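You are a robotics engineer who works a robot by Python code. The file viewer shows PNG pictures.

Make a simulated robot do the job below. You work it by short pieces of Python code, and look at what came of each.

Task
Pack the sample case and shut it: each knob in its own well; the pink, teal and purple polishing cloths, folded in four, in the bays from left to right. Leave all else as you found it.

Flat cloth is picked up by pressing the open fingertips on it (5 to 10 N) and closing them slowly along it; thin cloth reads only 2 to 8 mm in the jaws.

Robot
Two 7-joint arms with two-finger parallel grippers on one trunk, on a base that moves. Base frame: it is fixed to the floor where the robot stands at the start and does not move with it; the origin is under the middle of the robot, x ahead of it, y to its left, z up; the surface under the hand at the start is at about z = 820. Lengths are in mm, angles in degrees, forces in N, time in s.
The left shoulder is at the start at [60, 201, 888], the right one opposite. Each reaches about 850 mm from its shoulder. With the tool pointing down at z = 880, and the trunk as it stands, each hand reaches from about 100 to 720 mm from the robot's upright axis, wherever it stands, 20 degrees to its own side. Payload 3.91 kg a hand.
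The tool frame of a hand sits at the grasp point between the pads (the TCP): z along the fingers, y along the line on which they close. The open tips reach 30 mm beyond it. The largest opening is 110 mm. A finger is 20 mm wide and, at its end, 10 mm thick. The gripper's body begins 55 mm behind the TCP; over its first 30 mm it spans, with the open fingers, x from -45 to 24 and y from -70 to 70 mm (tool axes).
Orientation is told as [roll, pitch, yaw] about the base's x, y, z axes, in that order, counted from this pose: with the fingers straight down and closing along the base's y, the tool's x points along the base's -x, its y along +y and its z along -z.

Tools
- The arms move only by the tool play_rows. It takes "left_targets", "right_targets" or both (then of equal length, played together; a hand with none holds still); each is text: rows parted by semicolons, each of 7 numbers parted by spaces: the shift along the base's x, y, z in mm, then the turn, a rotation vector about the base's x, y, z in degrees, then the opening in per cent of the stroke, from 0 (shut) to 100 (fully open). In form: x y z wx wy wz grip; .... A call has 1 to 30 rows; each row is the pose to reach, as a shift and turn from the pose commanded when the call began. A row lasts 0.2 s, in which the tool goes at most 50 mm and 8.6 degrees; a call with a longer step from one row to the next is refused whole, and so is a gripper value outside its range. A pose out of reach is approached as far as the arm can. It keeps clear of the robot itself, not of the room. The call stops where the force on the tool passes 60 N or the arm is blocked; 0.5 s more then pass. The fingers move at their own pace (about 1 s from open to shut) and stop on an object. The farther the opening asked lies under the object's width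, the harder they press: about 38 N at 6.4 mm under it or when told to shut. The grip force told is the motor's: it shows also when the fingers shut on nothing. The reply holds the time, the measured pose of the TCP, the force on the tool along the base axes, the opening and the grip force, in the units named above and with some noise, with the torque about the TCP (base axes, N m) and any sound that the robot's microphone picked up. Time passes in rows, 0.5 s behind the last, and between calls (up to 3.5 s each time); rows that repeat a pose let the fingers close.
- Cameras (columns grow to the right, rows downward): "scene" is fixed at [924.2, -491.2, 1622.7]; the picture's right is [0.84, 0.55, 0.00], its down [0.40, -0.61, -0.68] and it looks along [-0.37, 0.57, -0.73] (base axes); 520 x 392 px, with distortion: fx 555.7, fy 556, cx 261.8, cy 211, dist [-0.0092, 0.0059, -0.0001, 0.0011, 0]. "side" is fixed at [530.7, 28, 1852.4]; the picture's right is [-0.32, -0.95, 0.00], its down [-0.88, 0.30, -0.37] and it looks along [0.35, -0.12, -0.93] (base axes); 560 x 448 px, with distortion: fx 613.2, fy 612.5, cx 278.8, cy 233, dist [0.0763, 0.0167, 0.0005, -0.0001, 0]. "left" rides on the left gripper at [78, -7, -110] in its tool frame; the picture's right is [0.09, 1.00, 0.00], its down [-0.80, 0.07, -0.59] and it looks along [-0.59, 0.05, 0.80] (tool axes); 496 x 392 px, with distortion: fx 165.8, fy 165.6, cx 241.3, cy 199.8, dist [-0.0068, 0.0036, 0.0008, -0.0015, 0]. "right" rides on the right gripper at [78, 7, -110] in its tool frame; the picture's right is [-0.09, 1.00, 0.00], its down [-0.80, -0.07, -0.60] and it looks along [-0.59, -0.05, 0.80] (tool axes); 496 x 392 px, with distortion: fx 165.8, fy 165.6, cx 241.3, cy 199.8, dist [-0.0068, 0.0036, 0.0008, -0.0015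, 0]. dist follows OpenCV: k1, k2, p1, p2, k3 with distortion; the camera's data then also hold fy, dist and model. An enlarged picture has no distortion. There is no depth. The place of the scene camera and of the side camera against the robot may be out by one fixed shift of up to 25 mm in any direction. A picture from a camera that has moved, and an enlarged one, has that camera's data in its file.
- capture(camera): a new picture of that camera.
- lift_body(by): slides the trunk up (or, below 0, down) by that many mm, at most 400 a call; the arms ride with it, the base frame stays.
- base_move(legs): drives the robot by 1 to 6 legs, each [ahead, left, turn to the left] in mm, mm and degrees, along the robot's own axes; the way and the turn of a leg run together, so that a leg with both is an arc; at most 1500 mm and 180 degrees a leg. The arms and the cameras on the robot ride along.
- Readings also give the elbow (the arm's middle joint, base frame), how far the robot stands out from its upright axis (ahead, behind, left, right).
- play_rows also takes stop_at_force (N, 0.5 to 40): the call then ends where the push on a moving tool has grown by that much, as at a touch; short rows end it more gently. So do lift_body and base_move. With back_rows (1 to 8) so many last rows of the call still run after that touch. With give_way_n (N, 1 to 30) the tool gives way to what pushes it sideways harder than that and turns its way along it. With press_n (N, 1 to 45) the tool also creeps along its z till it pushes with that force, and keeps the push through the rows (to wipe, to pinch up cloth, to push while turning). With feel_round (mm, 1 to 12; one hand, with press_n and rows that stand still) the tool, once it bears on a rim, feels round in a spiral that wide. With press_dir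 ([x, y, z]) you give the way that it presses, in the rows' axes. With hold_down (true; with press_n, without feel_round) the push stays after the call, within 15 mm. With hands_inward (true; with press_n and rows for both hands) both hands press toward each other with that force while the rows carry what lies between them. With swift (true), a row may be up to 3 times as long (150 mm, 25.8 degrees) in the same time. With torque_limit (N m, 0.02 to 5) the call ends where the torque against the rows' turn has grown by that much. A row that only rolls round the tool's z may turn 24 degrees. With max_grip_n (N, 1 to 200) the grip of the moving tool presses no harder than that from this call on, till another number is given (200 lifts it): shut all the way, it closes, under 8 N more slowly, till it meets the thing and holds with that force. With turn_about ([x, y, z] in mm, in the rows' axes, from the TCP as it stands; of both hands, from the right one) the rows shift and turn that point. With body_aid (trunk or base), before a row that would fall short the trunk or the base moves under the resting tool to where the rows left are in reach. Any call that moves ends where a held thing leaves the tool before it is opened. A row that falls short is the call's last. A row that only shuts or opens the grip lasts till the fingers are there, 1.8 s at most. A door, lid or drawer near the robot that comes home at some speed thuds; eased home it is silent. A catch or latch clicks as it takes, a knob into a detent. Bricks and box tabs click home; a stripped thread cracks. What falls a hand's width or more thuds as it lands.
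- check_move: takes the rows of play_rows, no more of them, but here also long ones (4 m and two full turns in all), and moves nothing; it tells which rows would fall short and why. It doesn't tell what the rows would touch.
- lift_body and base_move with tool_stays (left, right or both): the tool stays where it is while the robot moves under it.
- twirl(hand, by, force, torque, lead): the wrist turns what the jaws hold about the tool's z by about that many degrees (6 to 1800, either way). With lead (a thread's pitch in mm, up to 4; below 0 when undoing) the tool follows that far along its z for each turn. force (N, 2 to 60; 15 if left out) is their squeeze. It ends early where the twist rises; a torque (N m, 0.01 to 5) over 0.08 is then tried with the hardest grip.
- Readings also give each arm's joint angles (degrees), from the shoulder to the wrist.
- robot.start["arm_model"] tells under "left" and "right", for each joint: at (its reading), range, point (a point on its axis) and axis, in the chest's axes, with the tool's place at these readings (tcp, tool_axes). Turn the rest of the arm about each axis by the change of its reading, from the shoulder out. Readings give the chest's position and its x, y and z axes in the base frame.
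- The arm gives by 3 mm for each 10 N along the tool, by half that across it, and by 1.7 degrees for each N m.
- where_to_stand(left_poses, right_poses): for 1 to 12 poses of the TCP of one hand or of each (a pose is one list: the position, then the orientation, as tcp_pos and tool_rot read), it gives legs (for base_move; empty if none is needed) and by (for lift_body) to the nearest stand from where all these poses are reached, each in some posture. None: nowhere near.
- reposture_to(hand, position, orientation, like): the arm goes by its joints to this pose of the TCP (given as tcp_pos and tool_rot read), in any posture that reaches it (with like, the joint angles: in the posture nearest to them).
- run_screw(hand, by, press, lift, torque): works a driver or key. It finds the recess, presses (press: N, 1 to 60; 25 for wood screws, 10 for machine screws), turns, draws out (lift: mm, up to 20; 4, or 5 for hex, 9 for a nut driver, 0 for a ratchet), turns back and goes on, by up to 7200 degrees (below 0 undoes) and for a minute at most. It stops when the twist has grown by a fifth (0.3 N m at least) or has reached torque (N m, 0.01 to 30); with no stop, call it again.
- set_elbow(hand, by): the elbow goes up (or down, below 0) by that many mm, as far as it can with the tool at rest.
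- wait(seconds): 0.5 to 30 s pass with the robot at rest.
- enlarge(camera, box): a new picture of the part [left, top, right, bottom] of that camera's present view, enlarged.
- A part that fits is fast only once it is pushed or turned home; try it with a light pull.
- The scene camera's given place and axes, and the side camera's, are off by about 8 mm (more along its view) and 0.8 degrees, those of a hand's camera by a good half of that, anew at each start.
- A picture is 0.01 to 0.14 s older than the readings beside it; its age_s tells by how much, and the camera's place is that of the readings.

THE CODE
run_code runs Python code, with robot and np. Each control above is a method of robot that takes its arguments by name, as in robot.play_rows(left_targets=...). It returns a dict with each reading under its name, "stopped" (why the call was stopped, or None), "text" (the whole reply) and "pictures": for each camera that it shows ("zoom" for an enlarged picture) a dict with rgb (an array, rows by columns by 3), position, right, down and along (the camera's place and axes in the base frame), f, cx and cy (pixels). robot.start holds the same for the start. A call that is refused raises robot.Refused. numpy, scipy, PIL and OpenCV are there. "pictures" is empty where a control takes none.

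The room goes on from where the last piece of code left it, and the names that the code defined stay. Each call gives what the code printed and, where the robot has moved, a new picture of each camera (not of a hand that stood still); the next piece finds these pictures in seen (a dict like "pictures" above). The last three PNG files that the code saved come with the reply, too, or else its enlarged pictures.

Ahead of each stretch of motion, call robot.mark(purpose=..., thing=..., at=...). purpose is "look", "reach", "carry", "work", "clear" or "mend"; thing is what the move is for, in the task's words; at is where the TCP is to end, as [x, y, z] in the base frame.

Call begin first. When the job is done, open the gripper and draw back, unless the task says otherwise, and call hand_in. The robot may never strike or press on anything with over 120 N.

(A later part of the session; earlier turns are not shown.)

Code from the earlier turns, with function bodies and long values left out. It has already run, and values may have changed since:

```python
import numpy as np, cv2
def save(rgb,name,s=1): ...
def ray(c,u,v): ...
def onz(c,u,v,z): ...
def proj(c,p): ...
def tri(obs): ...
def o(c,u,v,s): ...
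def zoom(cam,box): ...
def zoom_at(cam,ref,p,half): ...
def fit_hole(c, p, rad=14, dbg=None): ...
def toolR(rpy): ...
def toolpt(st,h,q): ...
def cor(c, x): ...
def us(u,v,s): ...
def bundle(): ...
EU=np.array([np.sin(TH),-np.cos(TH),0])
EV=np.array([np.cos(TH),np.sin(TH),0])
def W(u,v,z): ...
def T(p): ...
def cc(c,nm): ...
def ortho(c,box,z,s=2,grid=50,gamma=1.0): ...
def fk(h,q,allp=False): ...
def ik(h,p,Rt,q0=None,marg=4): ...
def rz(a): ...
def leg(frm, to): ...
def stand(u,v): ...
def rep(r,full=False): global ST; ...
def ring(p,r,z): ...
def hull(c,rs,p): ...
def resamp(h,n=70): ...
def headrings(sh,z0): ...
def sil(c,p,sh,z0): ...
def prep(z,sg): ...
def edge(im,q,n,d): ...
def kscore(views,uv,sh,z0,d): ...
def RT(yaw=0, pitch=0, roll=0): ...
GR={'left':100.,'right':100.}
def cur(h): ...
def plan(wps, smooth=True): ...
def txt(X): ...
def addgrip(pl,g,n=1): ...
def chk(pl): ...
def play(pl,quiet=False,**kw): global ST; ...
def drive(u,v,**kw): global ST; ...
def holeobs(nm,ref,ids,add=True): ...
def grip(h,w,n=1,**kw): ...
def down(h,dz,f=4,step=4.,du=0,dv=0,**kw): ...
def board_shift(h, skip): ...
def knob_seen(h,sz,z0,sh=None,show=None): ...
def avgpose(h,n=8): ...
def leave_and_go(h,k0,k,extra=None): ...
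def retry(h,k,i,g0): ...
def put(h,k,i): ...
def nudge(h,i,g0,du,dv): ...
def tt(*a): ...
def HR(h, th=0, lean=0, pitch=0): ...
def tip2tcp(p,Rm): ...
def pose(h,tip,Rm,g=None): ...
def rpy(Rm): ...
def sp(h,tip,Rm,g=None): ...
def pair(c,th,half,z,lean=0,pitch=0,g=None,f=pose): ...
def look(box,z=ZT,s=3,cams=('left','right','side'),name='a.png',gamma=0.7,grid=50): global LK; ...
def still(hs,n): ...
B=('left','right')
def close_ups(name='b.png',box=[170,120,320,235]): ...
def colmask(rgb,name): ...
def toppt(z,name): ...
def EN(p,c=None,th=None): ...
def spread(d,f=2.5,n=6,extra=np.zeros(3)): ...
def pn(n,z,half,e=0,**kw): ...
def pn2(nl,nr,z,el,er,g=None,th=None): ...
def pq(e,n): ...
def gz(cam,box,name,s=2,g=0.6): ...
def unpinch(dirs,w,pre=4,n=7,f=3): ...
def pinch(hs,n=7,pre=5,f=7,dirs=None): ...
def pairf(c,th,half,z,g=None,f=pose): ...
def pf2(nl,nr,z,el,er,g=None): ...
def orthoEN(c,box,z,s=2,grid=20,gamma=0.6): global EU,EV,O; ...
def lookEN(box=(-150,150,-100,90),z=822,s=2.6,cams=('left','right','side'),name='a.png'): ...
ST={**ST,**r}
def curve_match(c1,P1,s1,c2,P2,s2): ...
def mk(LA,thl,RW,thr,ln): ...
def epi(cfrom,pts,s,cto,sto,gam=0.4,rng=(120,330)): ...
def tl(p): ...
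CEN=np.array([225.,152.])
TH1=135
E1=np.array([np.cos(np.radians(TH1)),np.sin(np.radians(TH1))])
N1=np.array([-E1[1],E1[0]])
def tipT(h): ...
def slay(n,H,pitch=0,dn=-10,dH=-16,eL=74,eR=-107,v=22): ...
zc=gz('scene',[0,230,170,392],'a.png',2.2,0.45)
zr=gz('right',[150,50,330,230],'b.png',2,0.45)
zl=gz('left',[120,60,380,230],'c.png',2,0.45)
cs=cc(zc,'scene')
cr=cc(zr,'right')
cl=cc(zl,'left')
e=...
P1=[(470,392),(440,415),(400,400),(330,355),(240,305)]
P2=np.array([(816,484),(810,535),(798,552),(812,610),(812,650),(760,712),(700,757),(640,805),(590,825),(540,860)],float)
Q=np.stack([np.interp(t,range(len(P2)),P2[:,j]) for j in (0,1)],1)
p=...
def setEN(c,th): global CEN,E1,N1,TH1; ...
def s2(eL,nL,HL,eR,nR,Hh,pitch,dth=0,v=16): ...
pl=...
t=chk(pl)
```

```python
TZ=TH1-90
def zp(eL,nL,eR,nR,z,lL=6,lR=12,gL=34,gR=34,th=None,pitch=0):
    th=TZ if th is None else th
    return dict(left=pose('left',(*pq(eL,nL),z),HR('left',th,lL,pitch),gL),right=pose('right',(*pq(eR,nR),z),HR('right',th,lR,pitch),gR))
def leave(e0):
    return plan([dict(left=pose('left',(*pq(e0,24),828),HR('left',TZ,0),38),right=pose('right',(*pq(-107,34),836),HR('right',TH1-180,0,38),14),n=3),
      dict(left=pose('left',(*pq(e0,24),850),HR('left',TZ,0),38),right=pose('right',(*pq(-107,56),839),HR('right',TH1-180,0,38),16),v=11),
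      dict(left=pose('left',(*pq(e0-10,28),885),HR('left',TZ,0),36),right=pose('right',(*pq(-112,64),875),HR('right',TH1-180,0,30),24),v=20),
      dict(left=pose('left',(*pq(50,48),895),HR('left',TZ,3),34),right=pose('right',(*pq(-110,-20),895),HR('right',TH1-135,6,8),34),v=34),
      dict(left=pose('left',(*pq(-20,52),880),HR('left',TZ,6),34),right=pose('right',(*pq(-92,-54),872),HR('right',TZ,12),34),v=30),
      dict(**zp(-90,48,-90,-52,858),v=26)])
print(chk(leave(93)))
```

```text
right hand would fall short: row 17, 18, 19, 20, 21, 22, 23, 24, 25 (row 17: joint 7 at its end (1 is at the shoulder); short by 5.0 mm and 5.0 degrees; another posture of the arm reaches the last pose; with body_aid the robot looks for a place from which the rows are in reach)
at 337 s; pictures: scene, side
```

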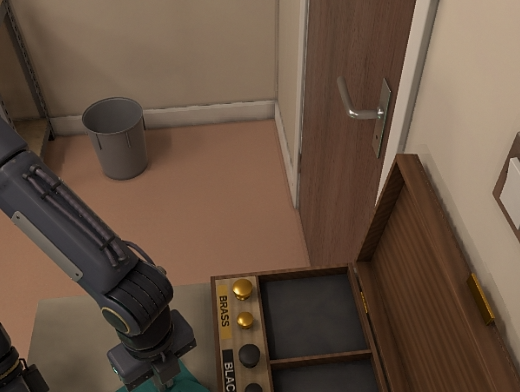

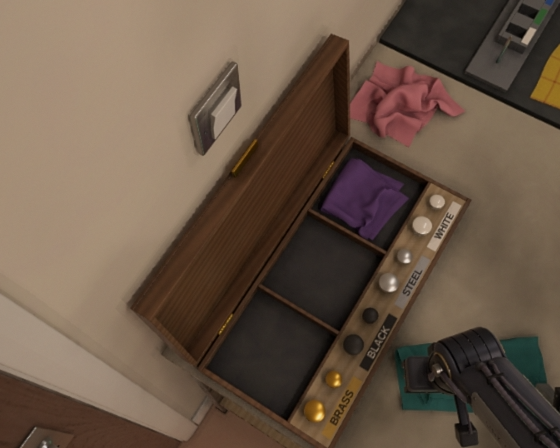

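```python
print(ST['right_joint angles'],ST['left_joint angles'],T(np.array(ST['right_elbow'])).round(),T(np.array(ST['left_elbow'])).round())
am=robot.start['arm_model']; 
print(am['right'])
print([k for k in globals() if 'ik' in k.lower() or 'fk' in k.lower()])
```

```text
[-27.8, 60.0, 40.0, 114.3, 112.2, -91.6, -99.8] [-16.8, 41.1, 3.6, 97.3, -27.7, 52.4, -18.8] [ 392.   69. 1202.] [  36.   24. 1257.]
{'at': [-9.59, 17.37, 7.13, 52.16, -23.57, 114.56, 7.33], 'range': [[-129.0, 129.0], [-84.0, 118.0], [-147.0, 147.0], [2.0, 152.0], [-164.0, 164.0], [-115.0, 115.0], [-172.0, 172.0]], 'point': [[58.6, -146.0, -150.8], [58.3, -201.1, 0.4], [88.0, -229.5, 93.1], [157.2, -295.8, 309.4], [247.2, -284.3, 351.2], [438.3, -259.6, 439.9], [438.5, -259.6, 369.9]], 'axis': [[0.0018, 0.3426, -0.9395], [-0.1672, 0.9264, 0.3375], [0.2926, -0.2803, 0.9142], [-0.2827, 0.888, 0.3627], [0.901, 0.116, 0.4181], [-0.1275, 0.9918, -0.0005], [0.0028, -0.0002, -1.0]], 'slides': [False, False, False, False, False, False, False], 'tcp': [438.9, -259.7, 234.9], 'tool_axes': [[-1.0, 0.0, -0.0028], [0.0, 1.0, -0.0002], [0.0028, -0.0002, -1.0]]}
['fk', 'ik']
at 337 s; pictures: none, as the robot has not moved
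```

```python
CP=np.array(ST['chest position']); CA=np.array(ST['chest axes']).T
def toC(pT,Rm): return CA.T@(W(*pT)-CP),CA.T@Rm
def frC(p): return T(CA@p+CP)
qR=np.array(ST['right_joint angles']); print(frC(fk('right',qR)[0]).round(),T(cur('right')[0]).round())
a=pose('right',(*pq(-112,60),905),HR('right',TH1-180,0,25)); qa,e=ik('right',*toC(a[0],a[1]),qR); print(qa.round(),e)
b=pose('right',(*pq(-100,-56),905),HR('right',TZ,12))
for q0 in ([-15,45,0,110,20,50,-20],[-25,55,20,112,0,50,0],[qa[0],qa[1],qa[2],qa[3],0,50,0]):
    qb,e=ik('right',*toC(b[0],b[1]),q0); print(qb.round(),e)
    for s in np.linspace(0,1,9):
        tp,tR,P,A=fk('right',qa+(qb-qa)*s,True); print('  ',frC(tp+tR[:,2]*30).round(),frC(P[5]).round(),frC(P[3]).round())
```

```text
[264.  51. 858.] [265.  51. 858.]
[ -21.   48.   53.  113.  123.  -91. -109.] 0.0027932706815516424
[-10.  21.  11. 112. -13.  58. -92.] 0.008899139326912126
   [259.  41. 905.] [ 175.  -13. 1118.] [ 456.   47. 1239.]
   [201. 119. 906.] [ 190.   13. 1115.] [ 471.   36. 1249.]
   [152. 180. 936.] [ 209.   38. 1114.] [ 485.   24. 1259.]
   [115. 210. 974.] [ 232.   61. 1114.] [ 499.   11. 1267.]
   [ 97. 208. 998.] [ 258.   83. 1116.] [ 511.   -3. 1276.]
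   [107. 186. 994.] [ 287.  103. 1119.] [ 523.  -18. 1283.]
   [151. 158. 964.] [ 319.  119. 1123.] [ 534.  -34. 1290.]
   [234. 134. 927.] [ 354.  131. 1129.] [ 544.  -51. 1295.]
   [350. 114. 905.] [ 391.  140. 1135.] [ 553.  -69. 1301.]
[  4.  23.  28. 112. -20.  59. -86.] 0.01326281061923664
   [259.  41. 905.] [ 175.  -13. 1118.] [ 456.   47. 1239.]
   [197. 121. 909.] [ 193.   14. 1119.] [ 477.   40. 1246.]
   [145. 182. 946.] [ 214.   40. 1120.] [ 496.   30. 1253.]
   [107. 209. 991.] [ 238.   63. 1122.] [ 514.   19. 1259.]
   [  90.  202. 1018.] [ 264.   85. 1124.] [ 531.    6. 1265.]
   [  99.  175. 1014.] [ 293.  103. 1126.] [ 546.   -8. 1271.]
   [144. 146. 979.] [ 324.  119. 1128.] [ 559.  -23. 1276.]
   [230. 125. 934.] [ 357.  131. 1131.] [ 570.  -40. 1281.]
   [350. 114. 905.] [ 391.  140. 1135.] [ 580.  -57. 1286.]
[ 21.  29.  51. 112. -31.  64. -75.] 0.011982512468051064
   [259.  41. 905.] [ 175.  -13. 1118.] [ 456.   47. 1239.]
   [189. 121. 913.] [ 195.   15. 1122.] [ 483.   45. 1240.]
   [131. 180. 958.] [ 218.   41. 1126.] [ 508.   41. 1241.]
   [  91.  200. 1012.] [ 244.   65. 1129.] [ 532.   33. 1243.]
   [  75.  185. 1046.] [ 271.   86. 1131.] [ 554.   23. 1244.]
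   [  88.  150. 1041.] [ 299.  104. 1133.] [ 575.   12. 1246.]
   [136. 120. 999.] [ 329.  119. 1134.] [ 593.   -2. 1249.]
   [225. 108. 943.] [ 360.  131. 1134.] [ 608.  -18. 1251.]
   [350. 114. 905.] [ 391.  140. 1135.] [ 621.  -34. 1254.]
at 337 s; pictures: none, as the robot has not moved
```

```python
from scipy.interpolate import PchipInterpolator
qb,e=ik('right',*toC(*pose('right',(*pq(-96,-56),885),HR('right',TZ,12))[:2]),[-15,45,0,110,20,50,-20])
m=pose('right',(450,120,920),HR('right',0,0)); qm,e=ik('right',*toC(m[0],m[1]),qb); print(qb.round(),qm.round())
Ks=np.array([qa,[*(0.45*qa[:4]+0.55*qm[:4]),112,-62,-112],[*qm[:4],68,-22,-108],[*qm[:4],48,16,-104],[*(0.5*qb[:4]+0.5*qm[:4]),8,40,-96],qb])
Q=PchipInterpolator([0,.22,.45,.58,.78,1],Ks)
for s in np.linspace(0,1,13):
    tp,tR,P,A=fk('right',Q(s),True); print('  ',frC(tp+tR[:,2]*30).round(),frC(P[5]).round(),frC(P[3]).round())
def jp(s,g):
    tp,tR=fk('right',Q(s)); return (tuple(frC(tp)),CA@tR,g)
def leave(e0):
    wp=[dict(left=pose('left',(*pq(e0,24),828),HR('left',TZ,0),38),right=pose('right',(*pq(-107,34),836),HR('right',TH1-180,0,38),14),n=3),
      dict(left=pose('left',(*pq(e0,24),850),HR('left',TZ,0),38),right=pose('right',(*pq(-107,56),839),HR('right',TH1-180,0,38),16),v=11),
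      dict(left=pose('left',(*pq(e0,30),890),HR('left',TZ,0),36),right=pose('right',(*pq(-112,62),900),HR('right',TH1-180,0,26),24),v=24)]
    ss=np.linspace(0,1,13)[1:]
    for s in ss:
        f=np.clip((s-0.5)/0.5,0,1)
        wp.append(dict(left=pose('left',(*pq(e0+(-40-e0)*f,30+25*min(1,s*2)),890),HR('left',TZ,6*f),34),right=jp(s,34),v=45,w=8))
    wp.append(dict(**zp(-90,48,-90,-52,858),v=22))
    return plan(wp)
pl=leave(93); print(len(pl['left']),chk(pl))
```

```text
[ -9.  24.  12. 113. -14.  54. -92.] [ -9.  11.   4. 116. -24.  60. -64.]
   [259.  41. 905.] [ 175.  -13. 1118.] [ 456.   47. 1239.]
   [290.  98. 903.] [ 214.   36. 1116.] [ 489.   18. 1263.]
   [326. 162. 912.] [ 263.   75. 1121.] [ 516.  -14. 1282.]
   [370. 225. 935.] [ 320.  103. 1130.] [ 537.  -47. 1295.]
   [440. 289. 988.] [ 391.  120. 1144.] [ 557.  -88. 1306.]
   [ 467.  323. 1036.] [ 444.  121. 1154.] [ 568. -119. 1311.]
   [ 388.  316. 1041.] [ 450.  120. 1155.] [ 569. -122. 1312.]
   [ 312.  257. 1023.] [ 450.  120. 1155.] [ 569. -122. 1312.]
   [293. 208. 987.] [ 441.  124. 1149.] [ 566. -112. 1310.]
   [299. 169. 944.] [ 424.  132. 1139.] [ 562.  -93. 1306.]
   [315. 143. 916.] [ 412.  136. 1131.] [ 558.  -79. 1303.]
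   [335. 126. 897.] [ 400.  140. 1123.] [ 554.  -66. 1299.]
   [348. 117. 885.] [ 389.  143. 1115.] [ 551.  -54. 1295.]
37 every row is in reach
at 337 s; pictures: scene, side
```

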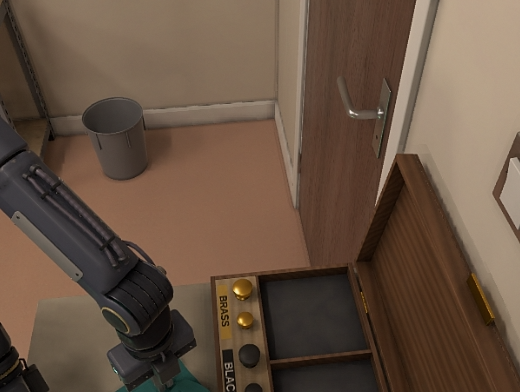

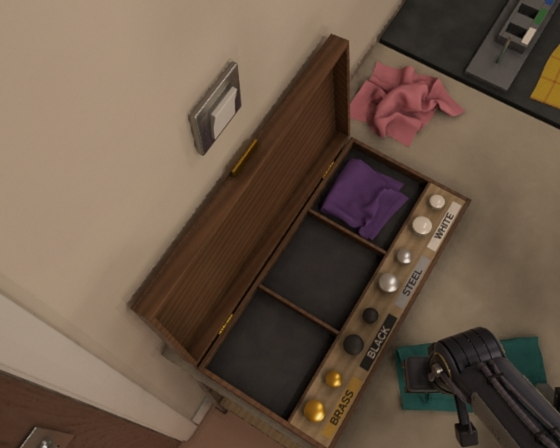

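```python
robot.mark(purpose='clear',thing='teal polishing cloth',at=W(*pq(93,24),852).tolist())
down('left',6,f=2.5,step=3,quiet=True)
unpinch({'left':tuple(E1)},38,pre=2,n=7,f=3)
eL=EN(np.array(ST['left_tcp_pos'])); print(eL)
pl=leave(eL[0]); t=chk(pl); print(t)
if 'every row' in t:
    robot.mark(purpose='reach',thing='teal polishing cloth',at=W(*pq(-90,0),888).tolist())
    play(pl); print(ST['right_joint angles'])
    lookEN((-150,150,-90,100),s=2.4,cams=('left','right','side','scene'))
    close_ups('b.png',[150,80,330,215])
```

```text
>> left joints allow a turn about the tool's z of: [180.0, -240.0]
t=339.5 stop=None
 left T=[177.  233.1 851.7] rot=[0.2, 0.5, -17.5] F=[-0.4, -0.8, 3.2] w=37.6 g=0.0
 right T=[264.7  51.7 856.7] rot=[-38.0, 0.0, 72.5] F=[0.0, -0.1, -0.4] w=1.9 g=37.6
  >> left joints allow a turn about the tool's z of: [170.0, -240.0]
[ 93.9  24.8 851.7]
every row is in reach
t=349.1 stop=None
 left T=[256.2  63.6 887.7] rot=[-0.2, -6.0, -17.4] F=[-0.7, 0.3, 0.0] w=34.9 g=0.0
 right T=[347.1 123.2 886.9] rot=[0.2, -12.5, 162.0] F=[-0.1, 0.0, -0.4] w=33.4 g=0.1
  >> left joints allow a turn about the tool's z of: [210.0, -230.0] | right joints allow a turn about the tool's z of: [330.0, -120.0]
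[-31.9, 28.4, -17.0, 113.8, 0.9, 48.0, -105.4]
at 349 s; pictures: scene, right, left, side, a.png, b.png
```

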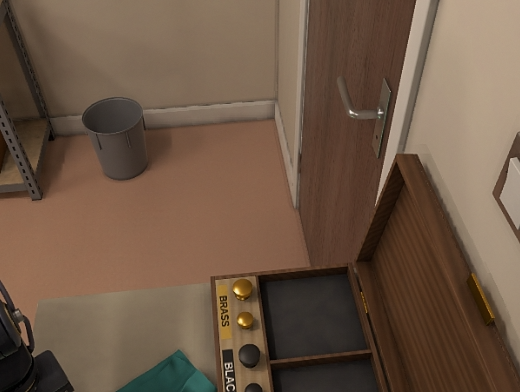

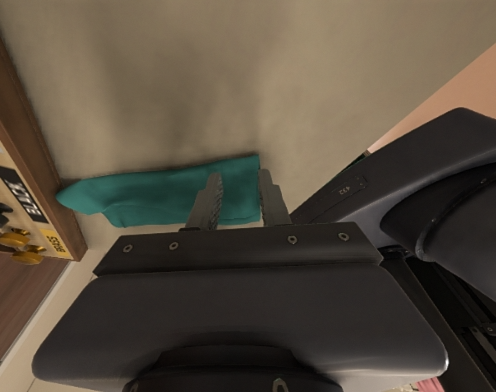

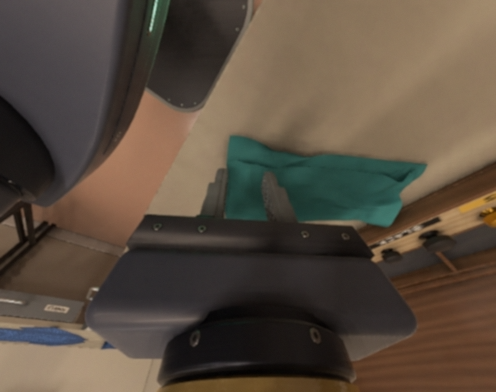

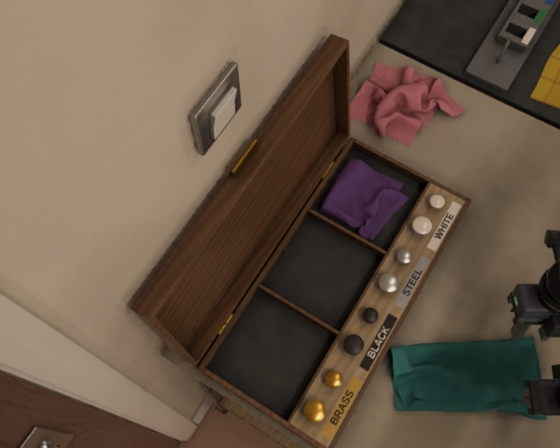

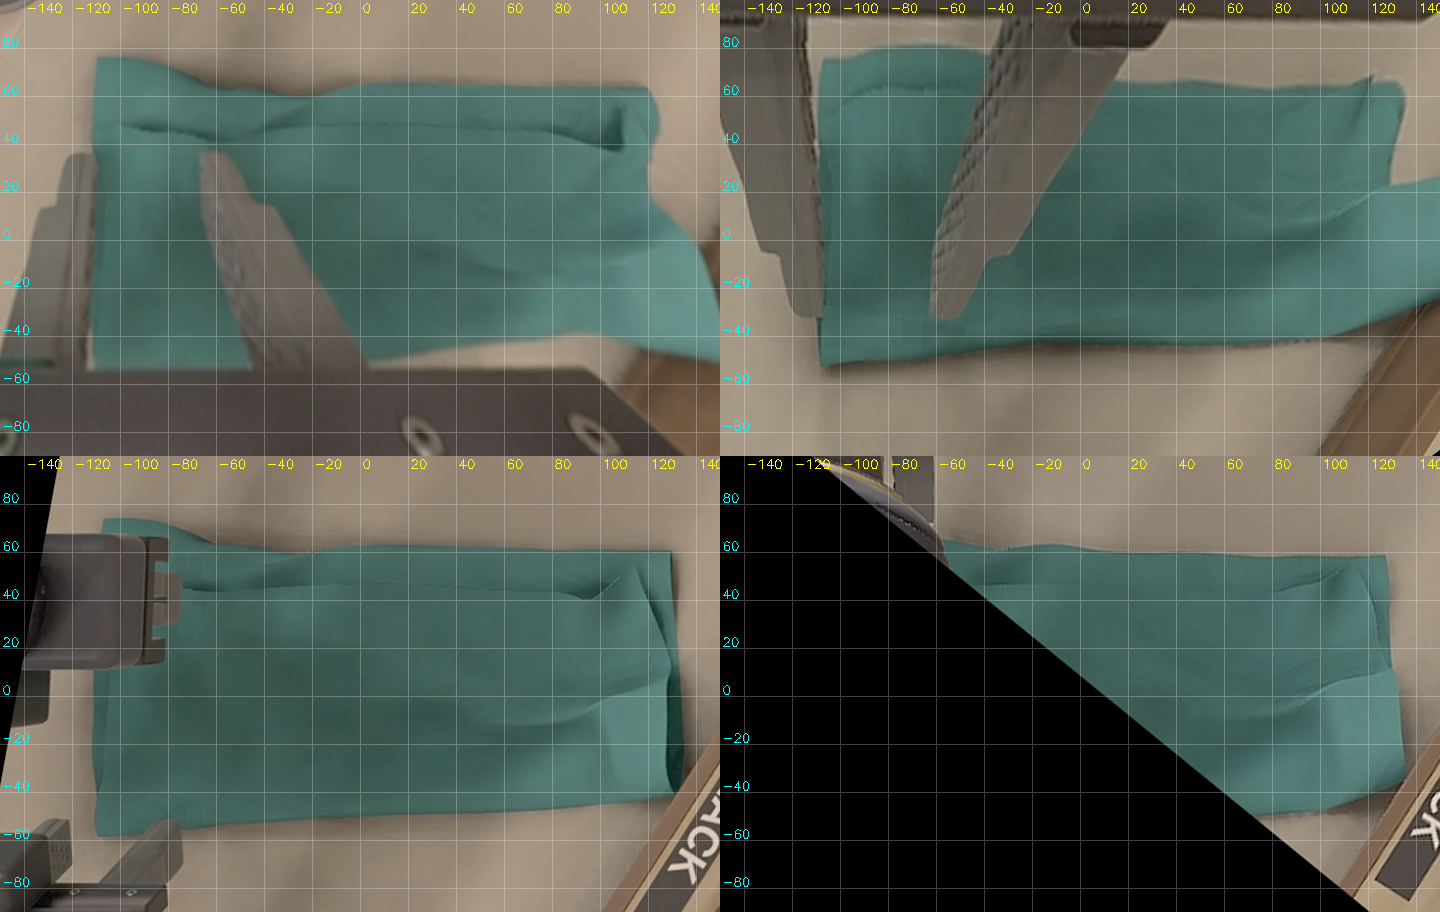

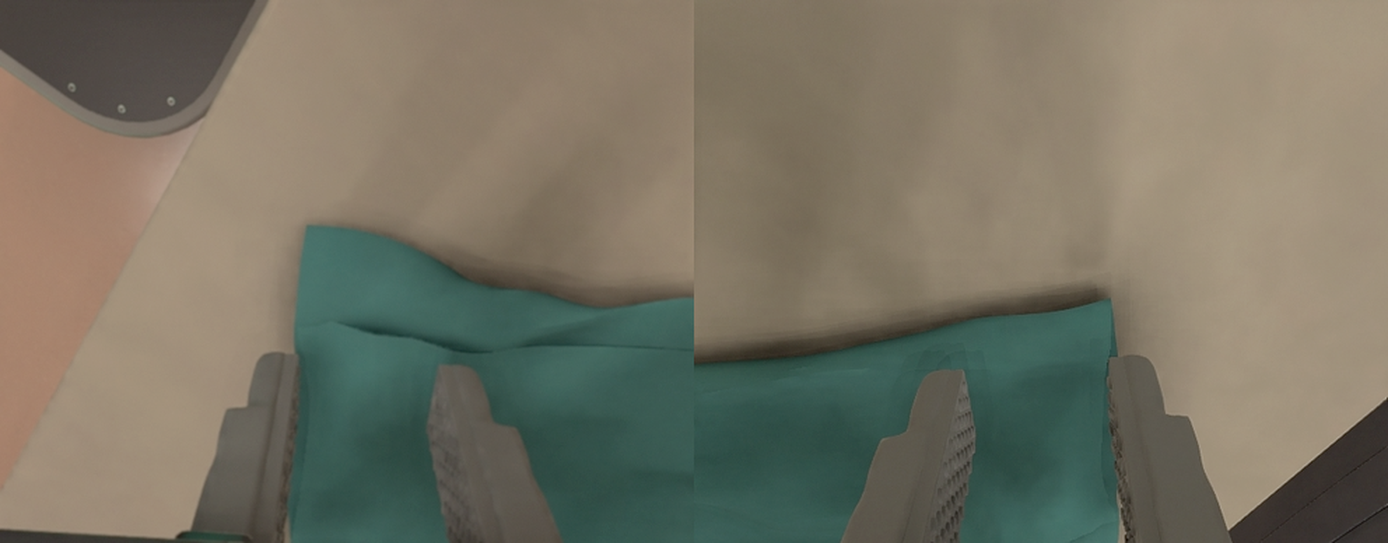

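```python
zl=gz('left',[215,125,305,196],'a.png',2.4,0.4)
zr=gz('right',[200,145,280,230],'b.png',2.4,0.4)
zs=gz('side',[490,330,560,420],'c.png',2,0.4)
```

```text
at 349 s; pictures: a.png, b.png, c.png
```

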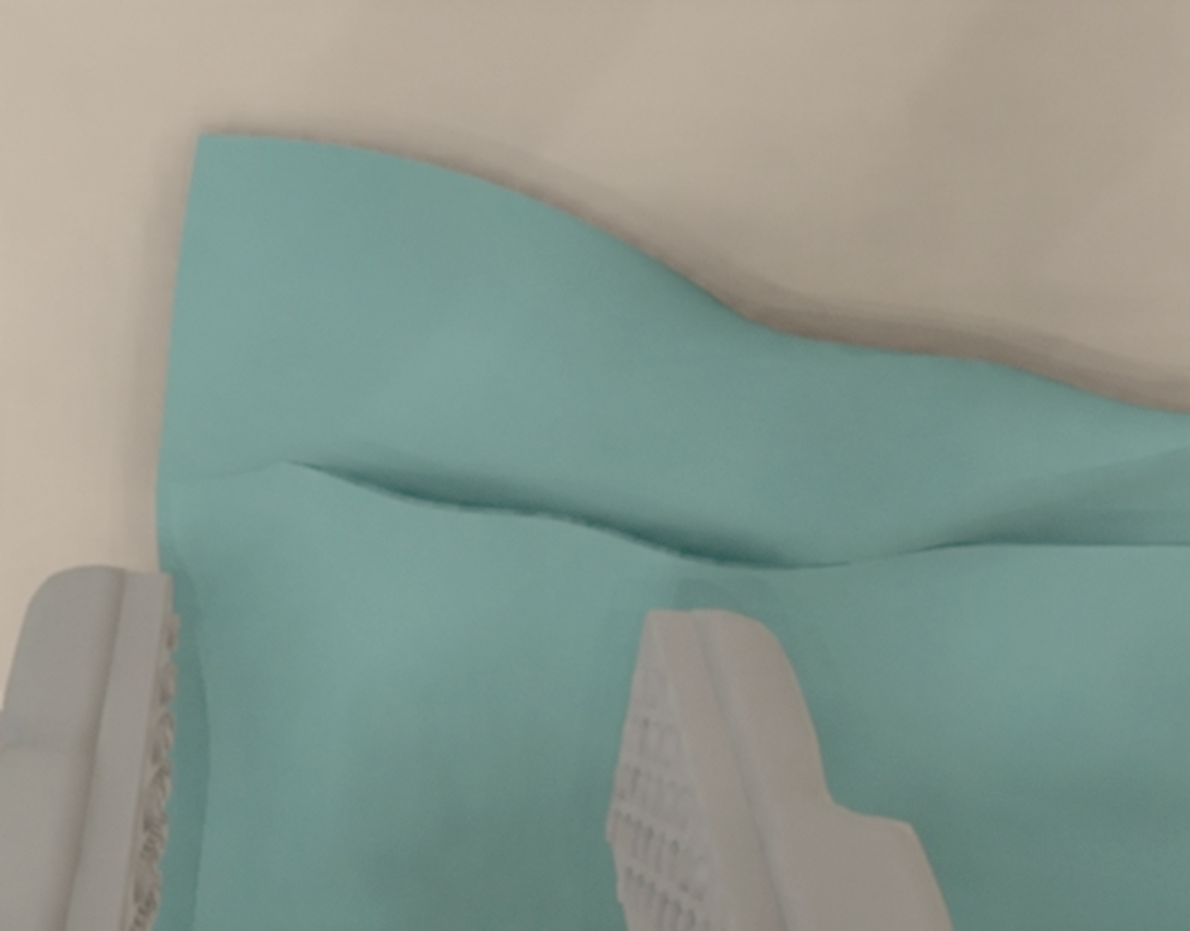

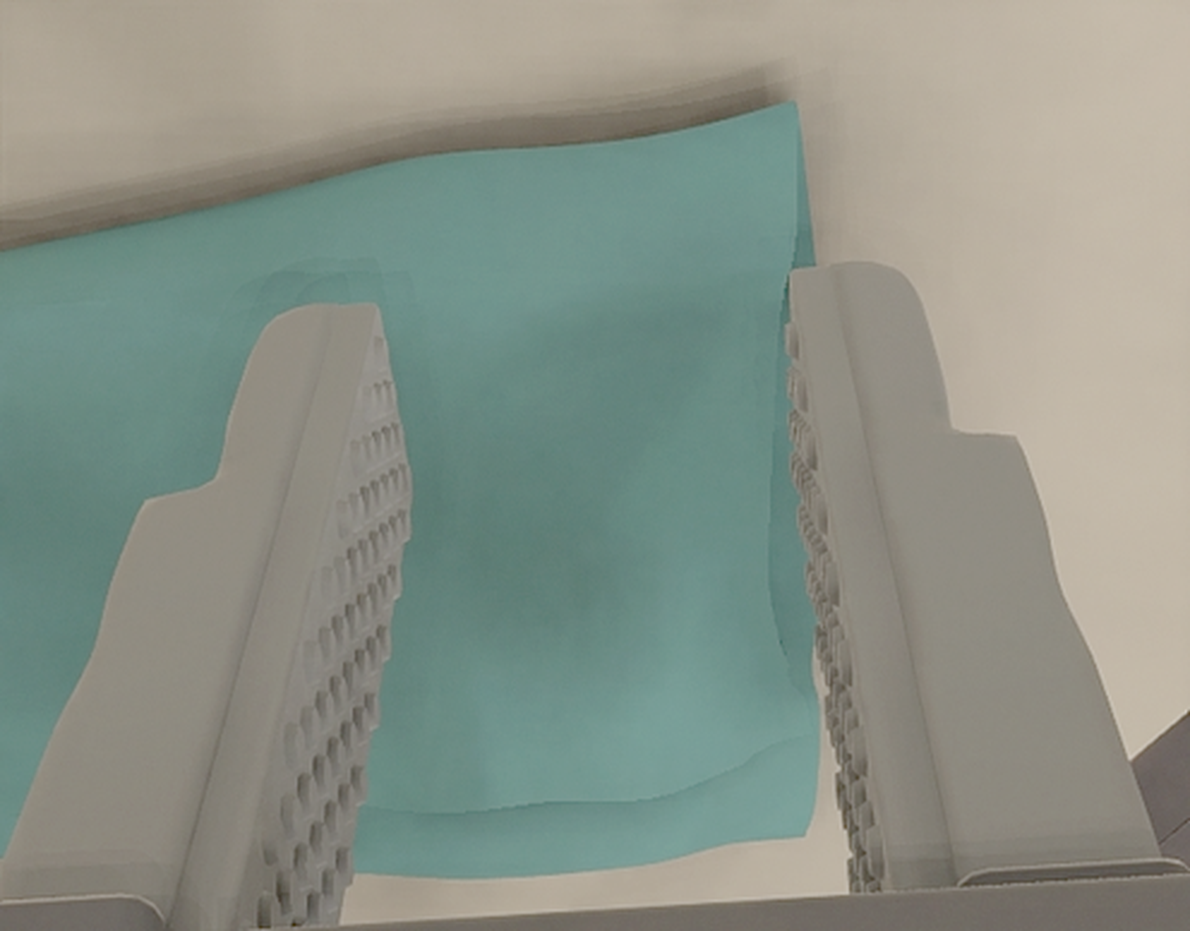

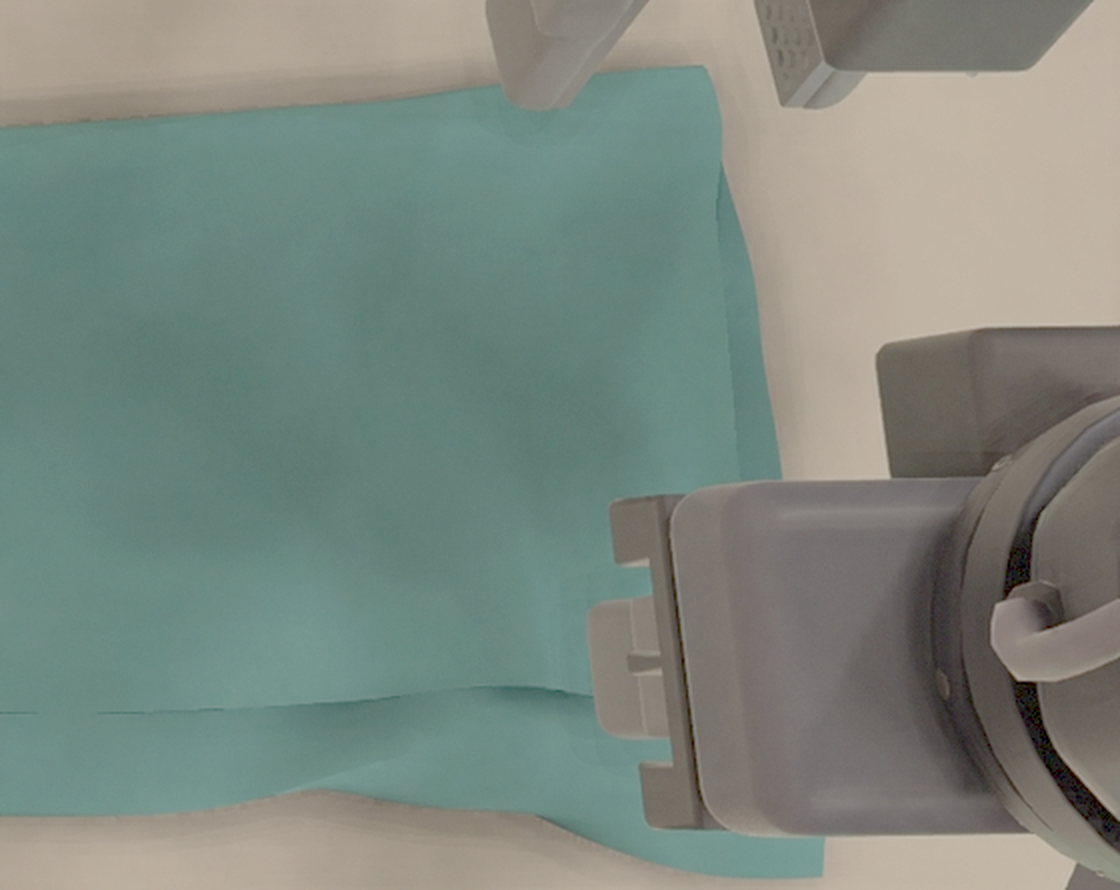

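```python
cd=cc(zs,'side'); cr=cc(zr,'right'); cl=cc(zl,'left')
print('lower corner',EN(tri([o(cl,200,136,2.4),o(cr,805,835,2.4)])[0]),EN(tri([o(cl,200,136,2.4),o(cd,822,875,2)])[0]))
print('upper corner',EN(tri([o(cl,160,482,2.4),o(cr,812,733,2.4)])[0]))
def cm(c1,P1,s1,c2,P2,s2):
    P2=np.array(P2,float); t=np.linspace(0,len(P2)-1,200); Q=np.stack([np.interp(t,range(len(P2)),P2[:,j]) for j in (0,1)],1)
    for p in P1:
        best=min((tri([o(c1,*p,s1),o(c2,*q,s2)]) for q in Q),key=lambda r:sum(r[1])); print(p,EN(best[0]),best[1])
print('upper edge'); cm(cl,[(290,462),(420,497),(560,517),(700,558)],2.4,cr,[(812,733),(760,755),(700,785),(640,800),(540,803),(440,812),(360,808)],2.4)
print('lower edge'); cm(cl,[(380,153),(540,200),(660,262),(760,322)],2.4,cr,[(805,835),(730,843),(650,862),(560,876),(450,878),(355,873)],2.4)
print('fold corner',EN(tri([o(cr,793,102,2.4),o(cd,705,68,2)])[0]),EN(onz(*o(cd,600,75,2),827)),EN(onz(*o(cd,480,87,2),827)))
print(EN(W(*tipT('left'))),EN(W(*tipT('right'))))
```

```text
lower corner [-108.3   76.2  821.8] [-109.6   73.6  815.5]
upper corner [-110.    47.   824.7]
upper edge
(290, 462) [-100.4   50.4  825.6] [0.1, 0.1]
(420, 497) [-89.2  50.6 830.2] [0.0, 0.0]
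(560, 517) [-77.4  50.3 831.1] [0.0, 0.0]
(700, 558) [-65.1  48.2 832.4] [0.0, 0.0]
lower edge
(380, 153) [-95.   76.3 822.4] [0.0, 0.0]
(540, 200) [-82.3  75.  825.7] [0.0, 0.0]
(660, 262) [-72.7  72.1 828.6] [0.1, 0.1]
(760, 322) [-64.2  68.8 830.6] [0.1, 0.1]
fold corner [-107.6  -56.5  827.9] [-89.7 -55.8 827. ] [-69.1 -54.  827. ]
[-91.6  46.6 857.9] [-90.5 -52.6 857.6]
at 349 s; pictures: none, as the robot has not moved
```

```python
def pinch(hs,n=7,pre=5,f=7,dirs=None):
    pl={}
    for h in hs:
        w=GR[h]*1.1; d=np.zeros(3) if dirs is None else (EU*dirs[h][0]+EV*dirs[h][1])*(w-2)/2
        g=[GR[h]*(1-(i+1)/n) for i in range(n)]; g=[x if x*1.1>7 else 0 for x in g]
        pl[h]=np.array([[0,0,0,0,0,0,GR[h]]]*pre+[[*(d*(i+1)/n),0,0,0,g[i]] for i in range(n)]+[[*d,0,0,0,0]]*2,float)
    play(pl,press_n=f,press_dir=[0,0,-1],quiet=True)
    if ST['stopped'] or min(ST[h+'_grip_force'] for h in hs)<25:
        for h in hs: GR[h]=0.
        play(still(hs,1),quiet=True)
    rep(ST)
pl=plan([dict(**zp(-81,46,-80,-46,840,4,9,36,36),v=12),dict(**zp(-81,46,-80,-46,828,4,9,36,36),v=8)])
t=chk(pl); print(t)
if 'every row' in t:
    robot.mark(purpose='reach',thing='teal polishing cloth',at=W(*pq(-81,0),853).tolist())
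    play(pl,quiet=True)
    pinch(B,n=9,pre=4,f=9)
    close_ups('a.png',[190,120,300,207])
```

```text
every row is in reach
  >> left joints allow a turn about the tool's z of: [160.0, -150.0] | right joints allow a turn about the tool's z of: [150.0, -120.0]
  >> left joints allow a turn about the tool's z of: [170.0, -160.0] | right joints allow a turn about the tool's z of: [150.0, -120.0]
  >> left joints allow a turn about the tool's z of: [170.0, -160.0] | right joints allow a turn about the tool's z of: [150.0, -120.0]
t=359.4 stop=None
 left T=[250.6  74.1 852.1] rot=[0.2, -4.0, -17.5] F=[-1.2, 0.5, 11.6] w=2.6 g=30.5
 right T=[333.1 128.2 852.6] rot=[0.1, -8.6, 163.1] F=[0.3, -2.0, 7.2] w=0.0 g=17.9
at 359 s; pictures: scene, right, left, side, a.png
```

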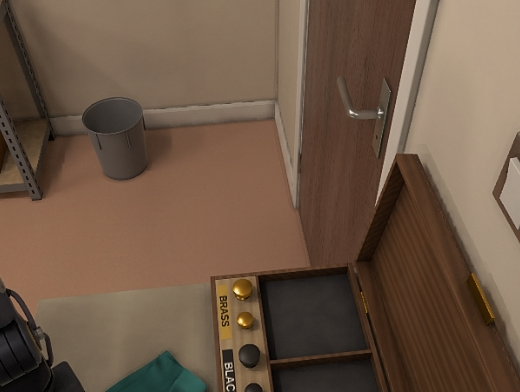

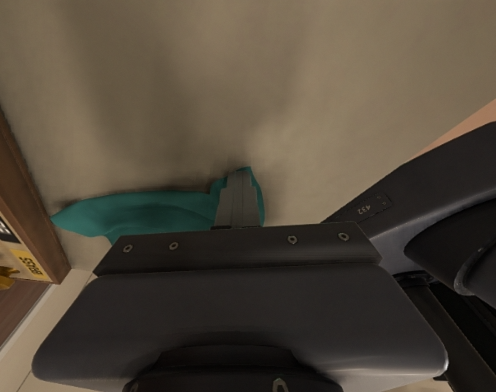

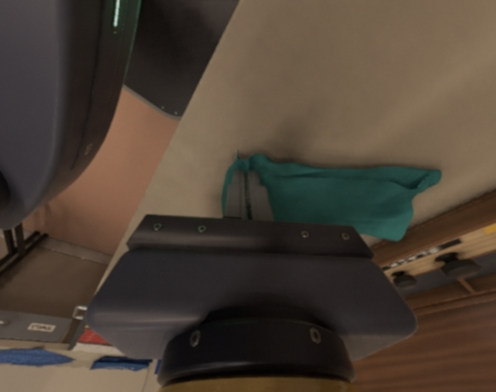

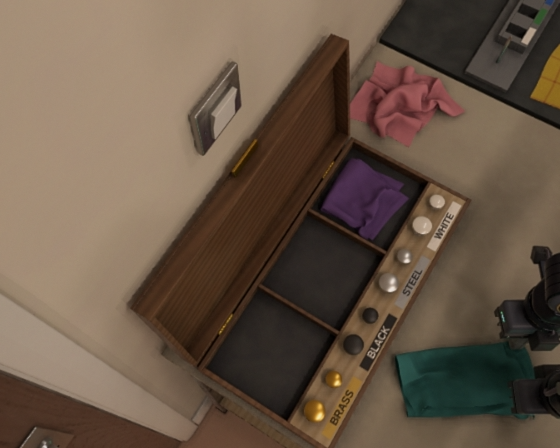

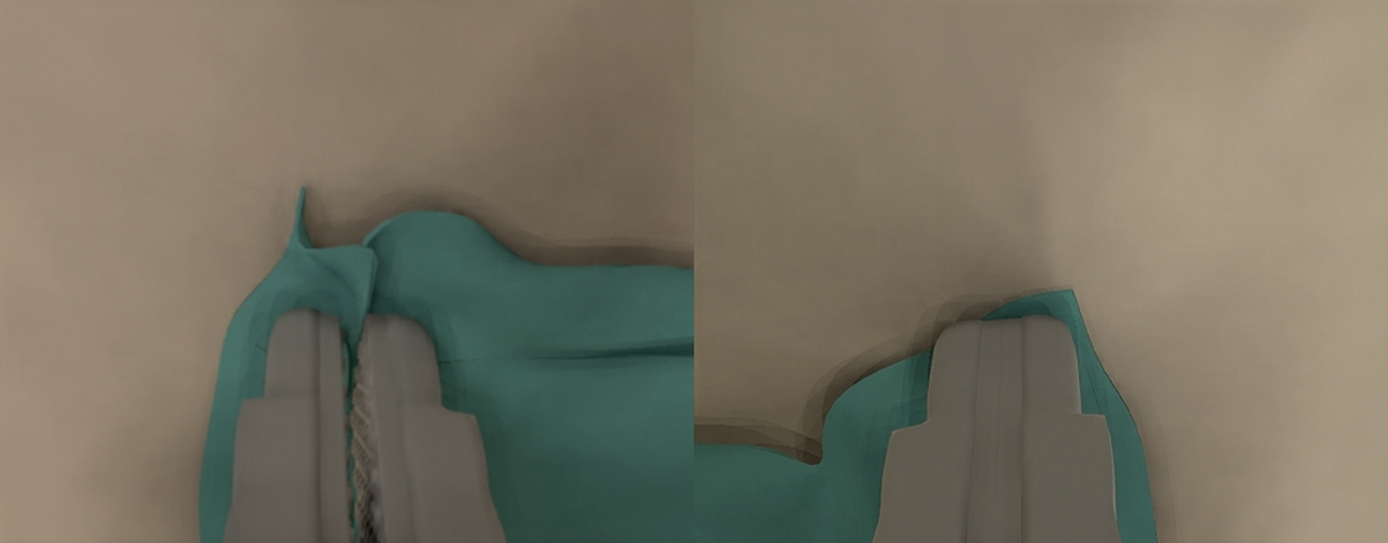

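```python
robot.mark(purpose='mend',thing='teal polishing cloth',at=W(*pq(-76,-40),872).tolist())
pl=plan([dict(right=pose('right',(*pq(-80,-46),836),HR('right',TZ,9),0),v=8),dict(right=pose('right',(*pq(-76,-42),846),HR('right',TZ,9),34),n=3)])
play(pl)
lookEN((-130,20,-80,90),s=4,cams=('right','side'))
zr=gz('right',[180,130,290,230],'b.png',2.4,0.4)
```

```text
t=361.1 stop=None
 left T=[250.6  74.1 852.1] rot=[0.2, -4.0, -17.5] F=[-1.3, 0.6, 10.4] w=2.6 g=30.0
 right T=[328.7 128.6 871.9] rot=[0.0, -9.0, 162.3] F=[-0.5, -0.2, -0.4] w=34.1 g=0.1
  >> right joints allow a turn about the tool's z of: [150.0, -130.0]
at 361 s; pictures: scene, right, side, a.png, b.png
```

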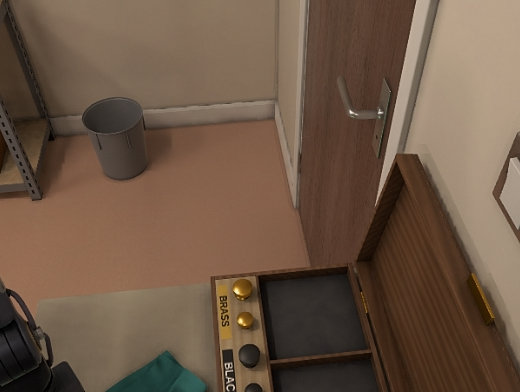

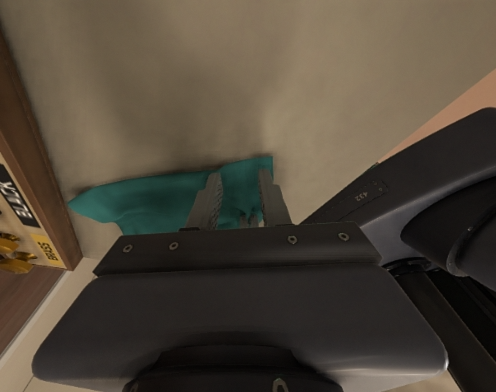

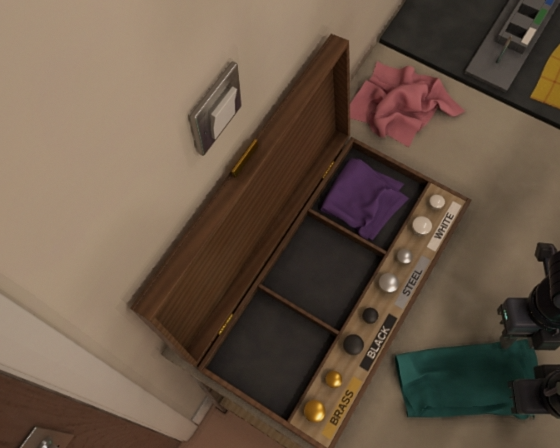

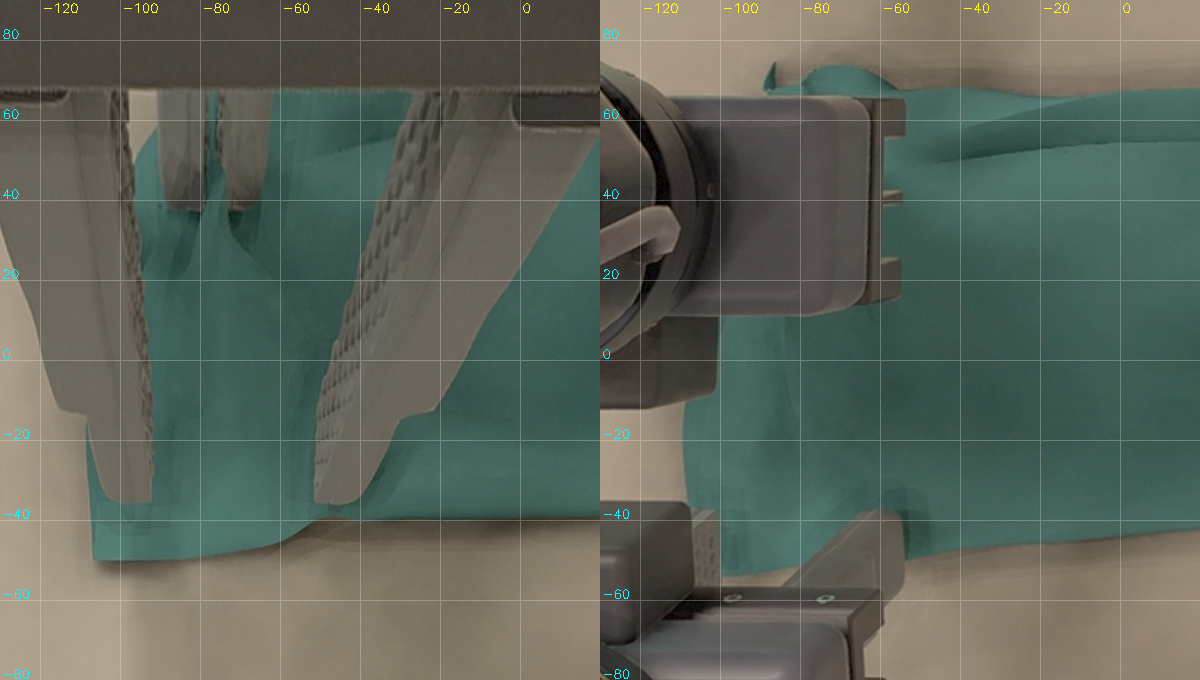

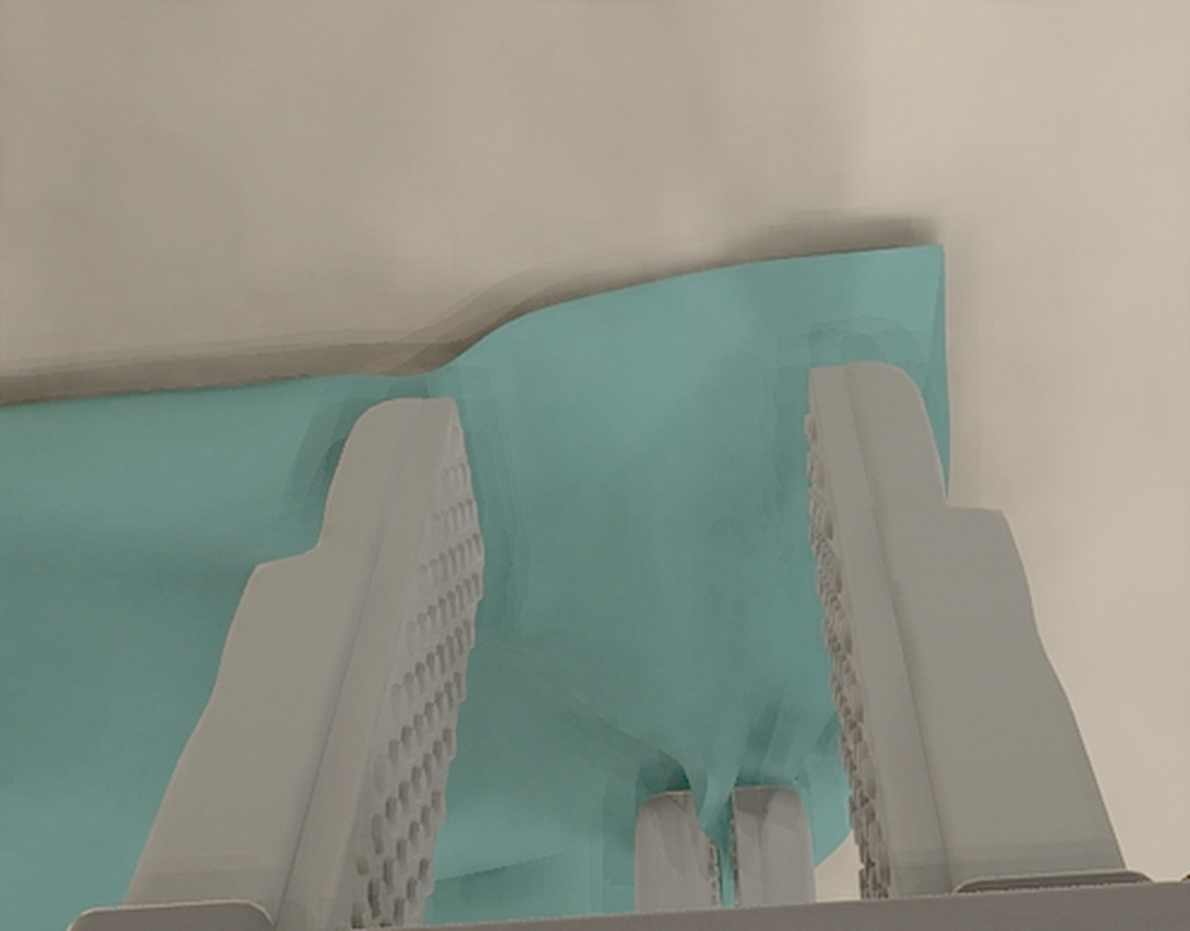

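```python
for ln in (8,10,12,14):
    pl=plan([dict(right=pose('right',(*pq(-79,-34.5),838),HR('right',TZ,ln),36),v=8),dict(right=pose('right',(*pq(-79,-34.5),828),HR('right',TZ,ln),36),v=7)])
    t=chk(pl); print(ln,t[:200])
    if 'every row' in t: break
if 'every row' in t:
    play(pl,quiet=True)
    pinch(('right',),n=8,pre=4,f=8)
    zr=gz('right',[180,130,290,230],'b.png',2,0.4)
```

```text
8 every row is in reach
  >> right joints allow a turn about the tool's z of: [140.0, -130.0]
  >> right joints allow a turn about the tool's z of: [140.0, -130.0]
t=366.5 stop=None
 left T=[250.5  74.  852.1] rot=[0.3, -4.0, -17.5] F=[-0.4, 0.2, 10.0] w=2.6 g=29.2
 right T=[323.8 121.5 851.8] rot=[-0.2, -8.1, 162.7] F=[-0.2, 0.4, 7.1] w=2.2 g=30.0
at 367 s; pictures: scene, right, side, b.png
```

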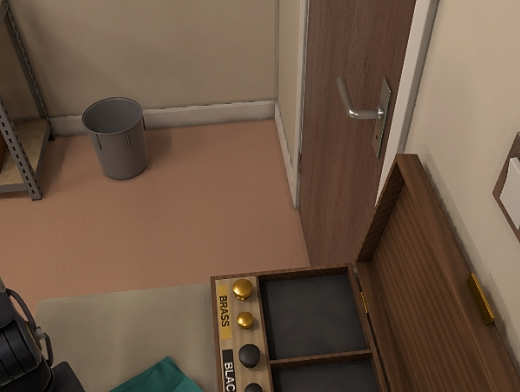

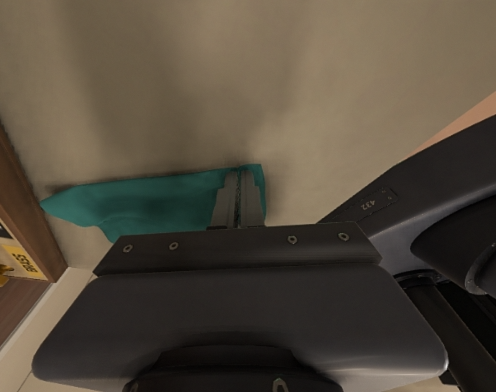

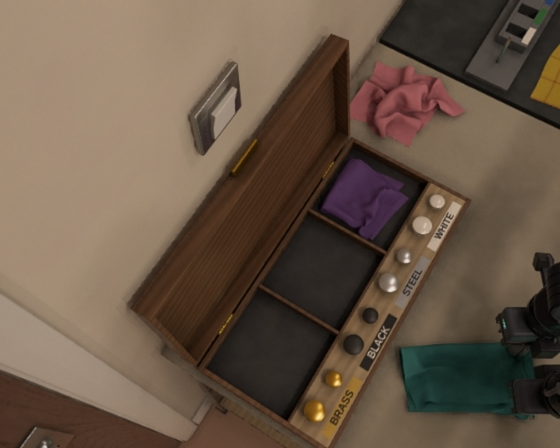

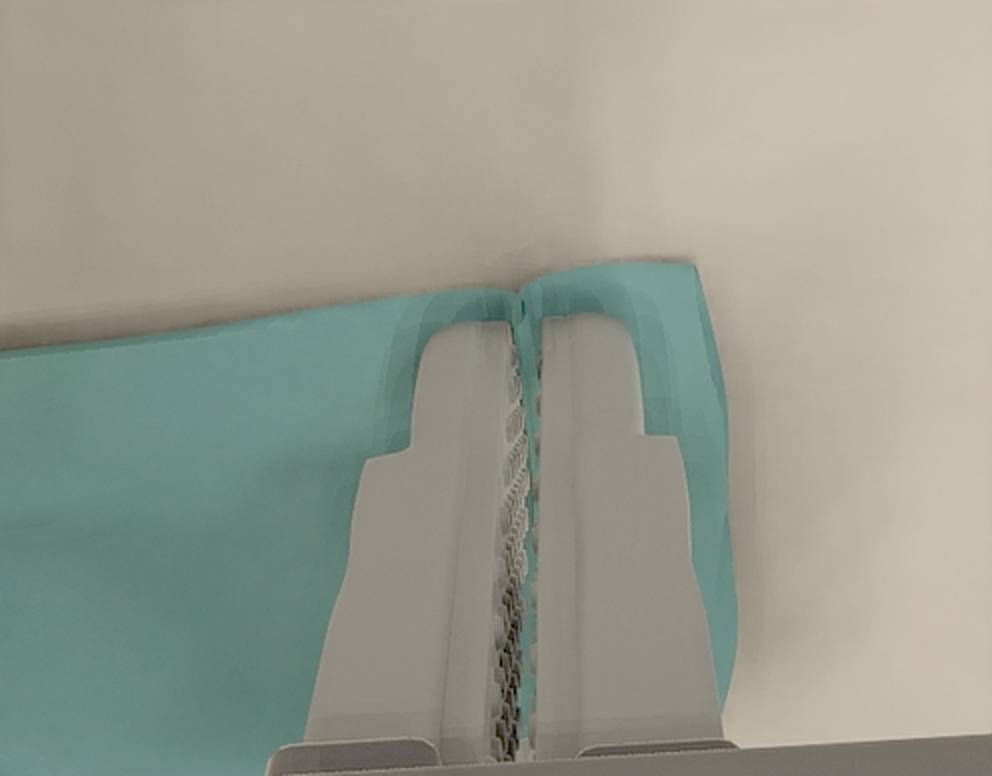

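```python
robot.mark(purpose='carry',thing='teal polishing cloth',at=W(265,450,870).tolist())
pl=plan([dict(**zp(-79,46,-77,-34.5,850,4,8,0,0),v=10)])
play(pl)
close_ups('a.png',[180,110,310,213])
```

```text
t=368.0 stop=None
 left T=[250.8  75.7 876.1] rot=[-0.2, -4.3, -17.5] F=[0.1, -0.3, 0.7] w=2.6 g=29.9
 right T=[323.8 124.1 877.7] rot=[-0.2, -8.1, 162.7] F=[-0.8, 0.7, -0.8] w=2.4 g=30.5
  >> left joints allow a turn about the tool's z of: [160.0, -150.0] | right joints allow a turn about the tool's z of: [140.0, -130.0]
at 368 s; pictures: scene, right, left, side, a.png
```

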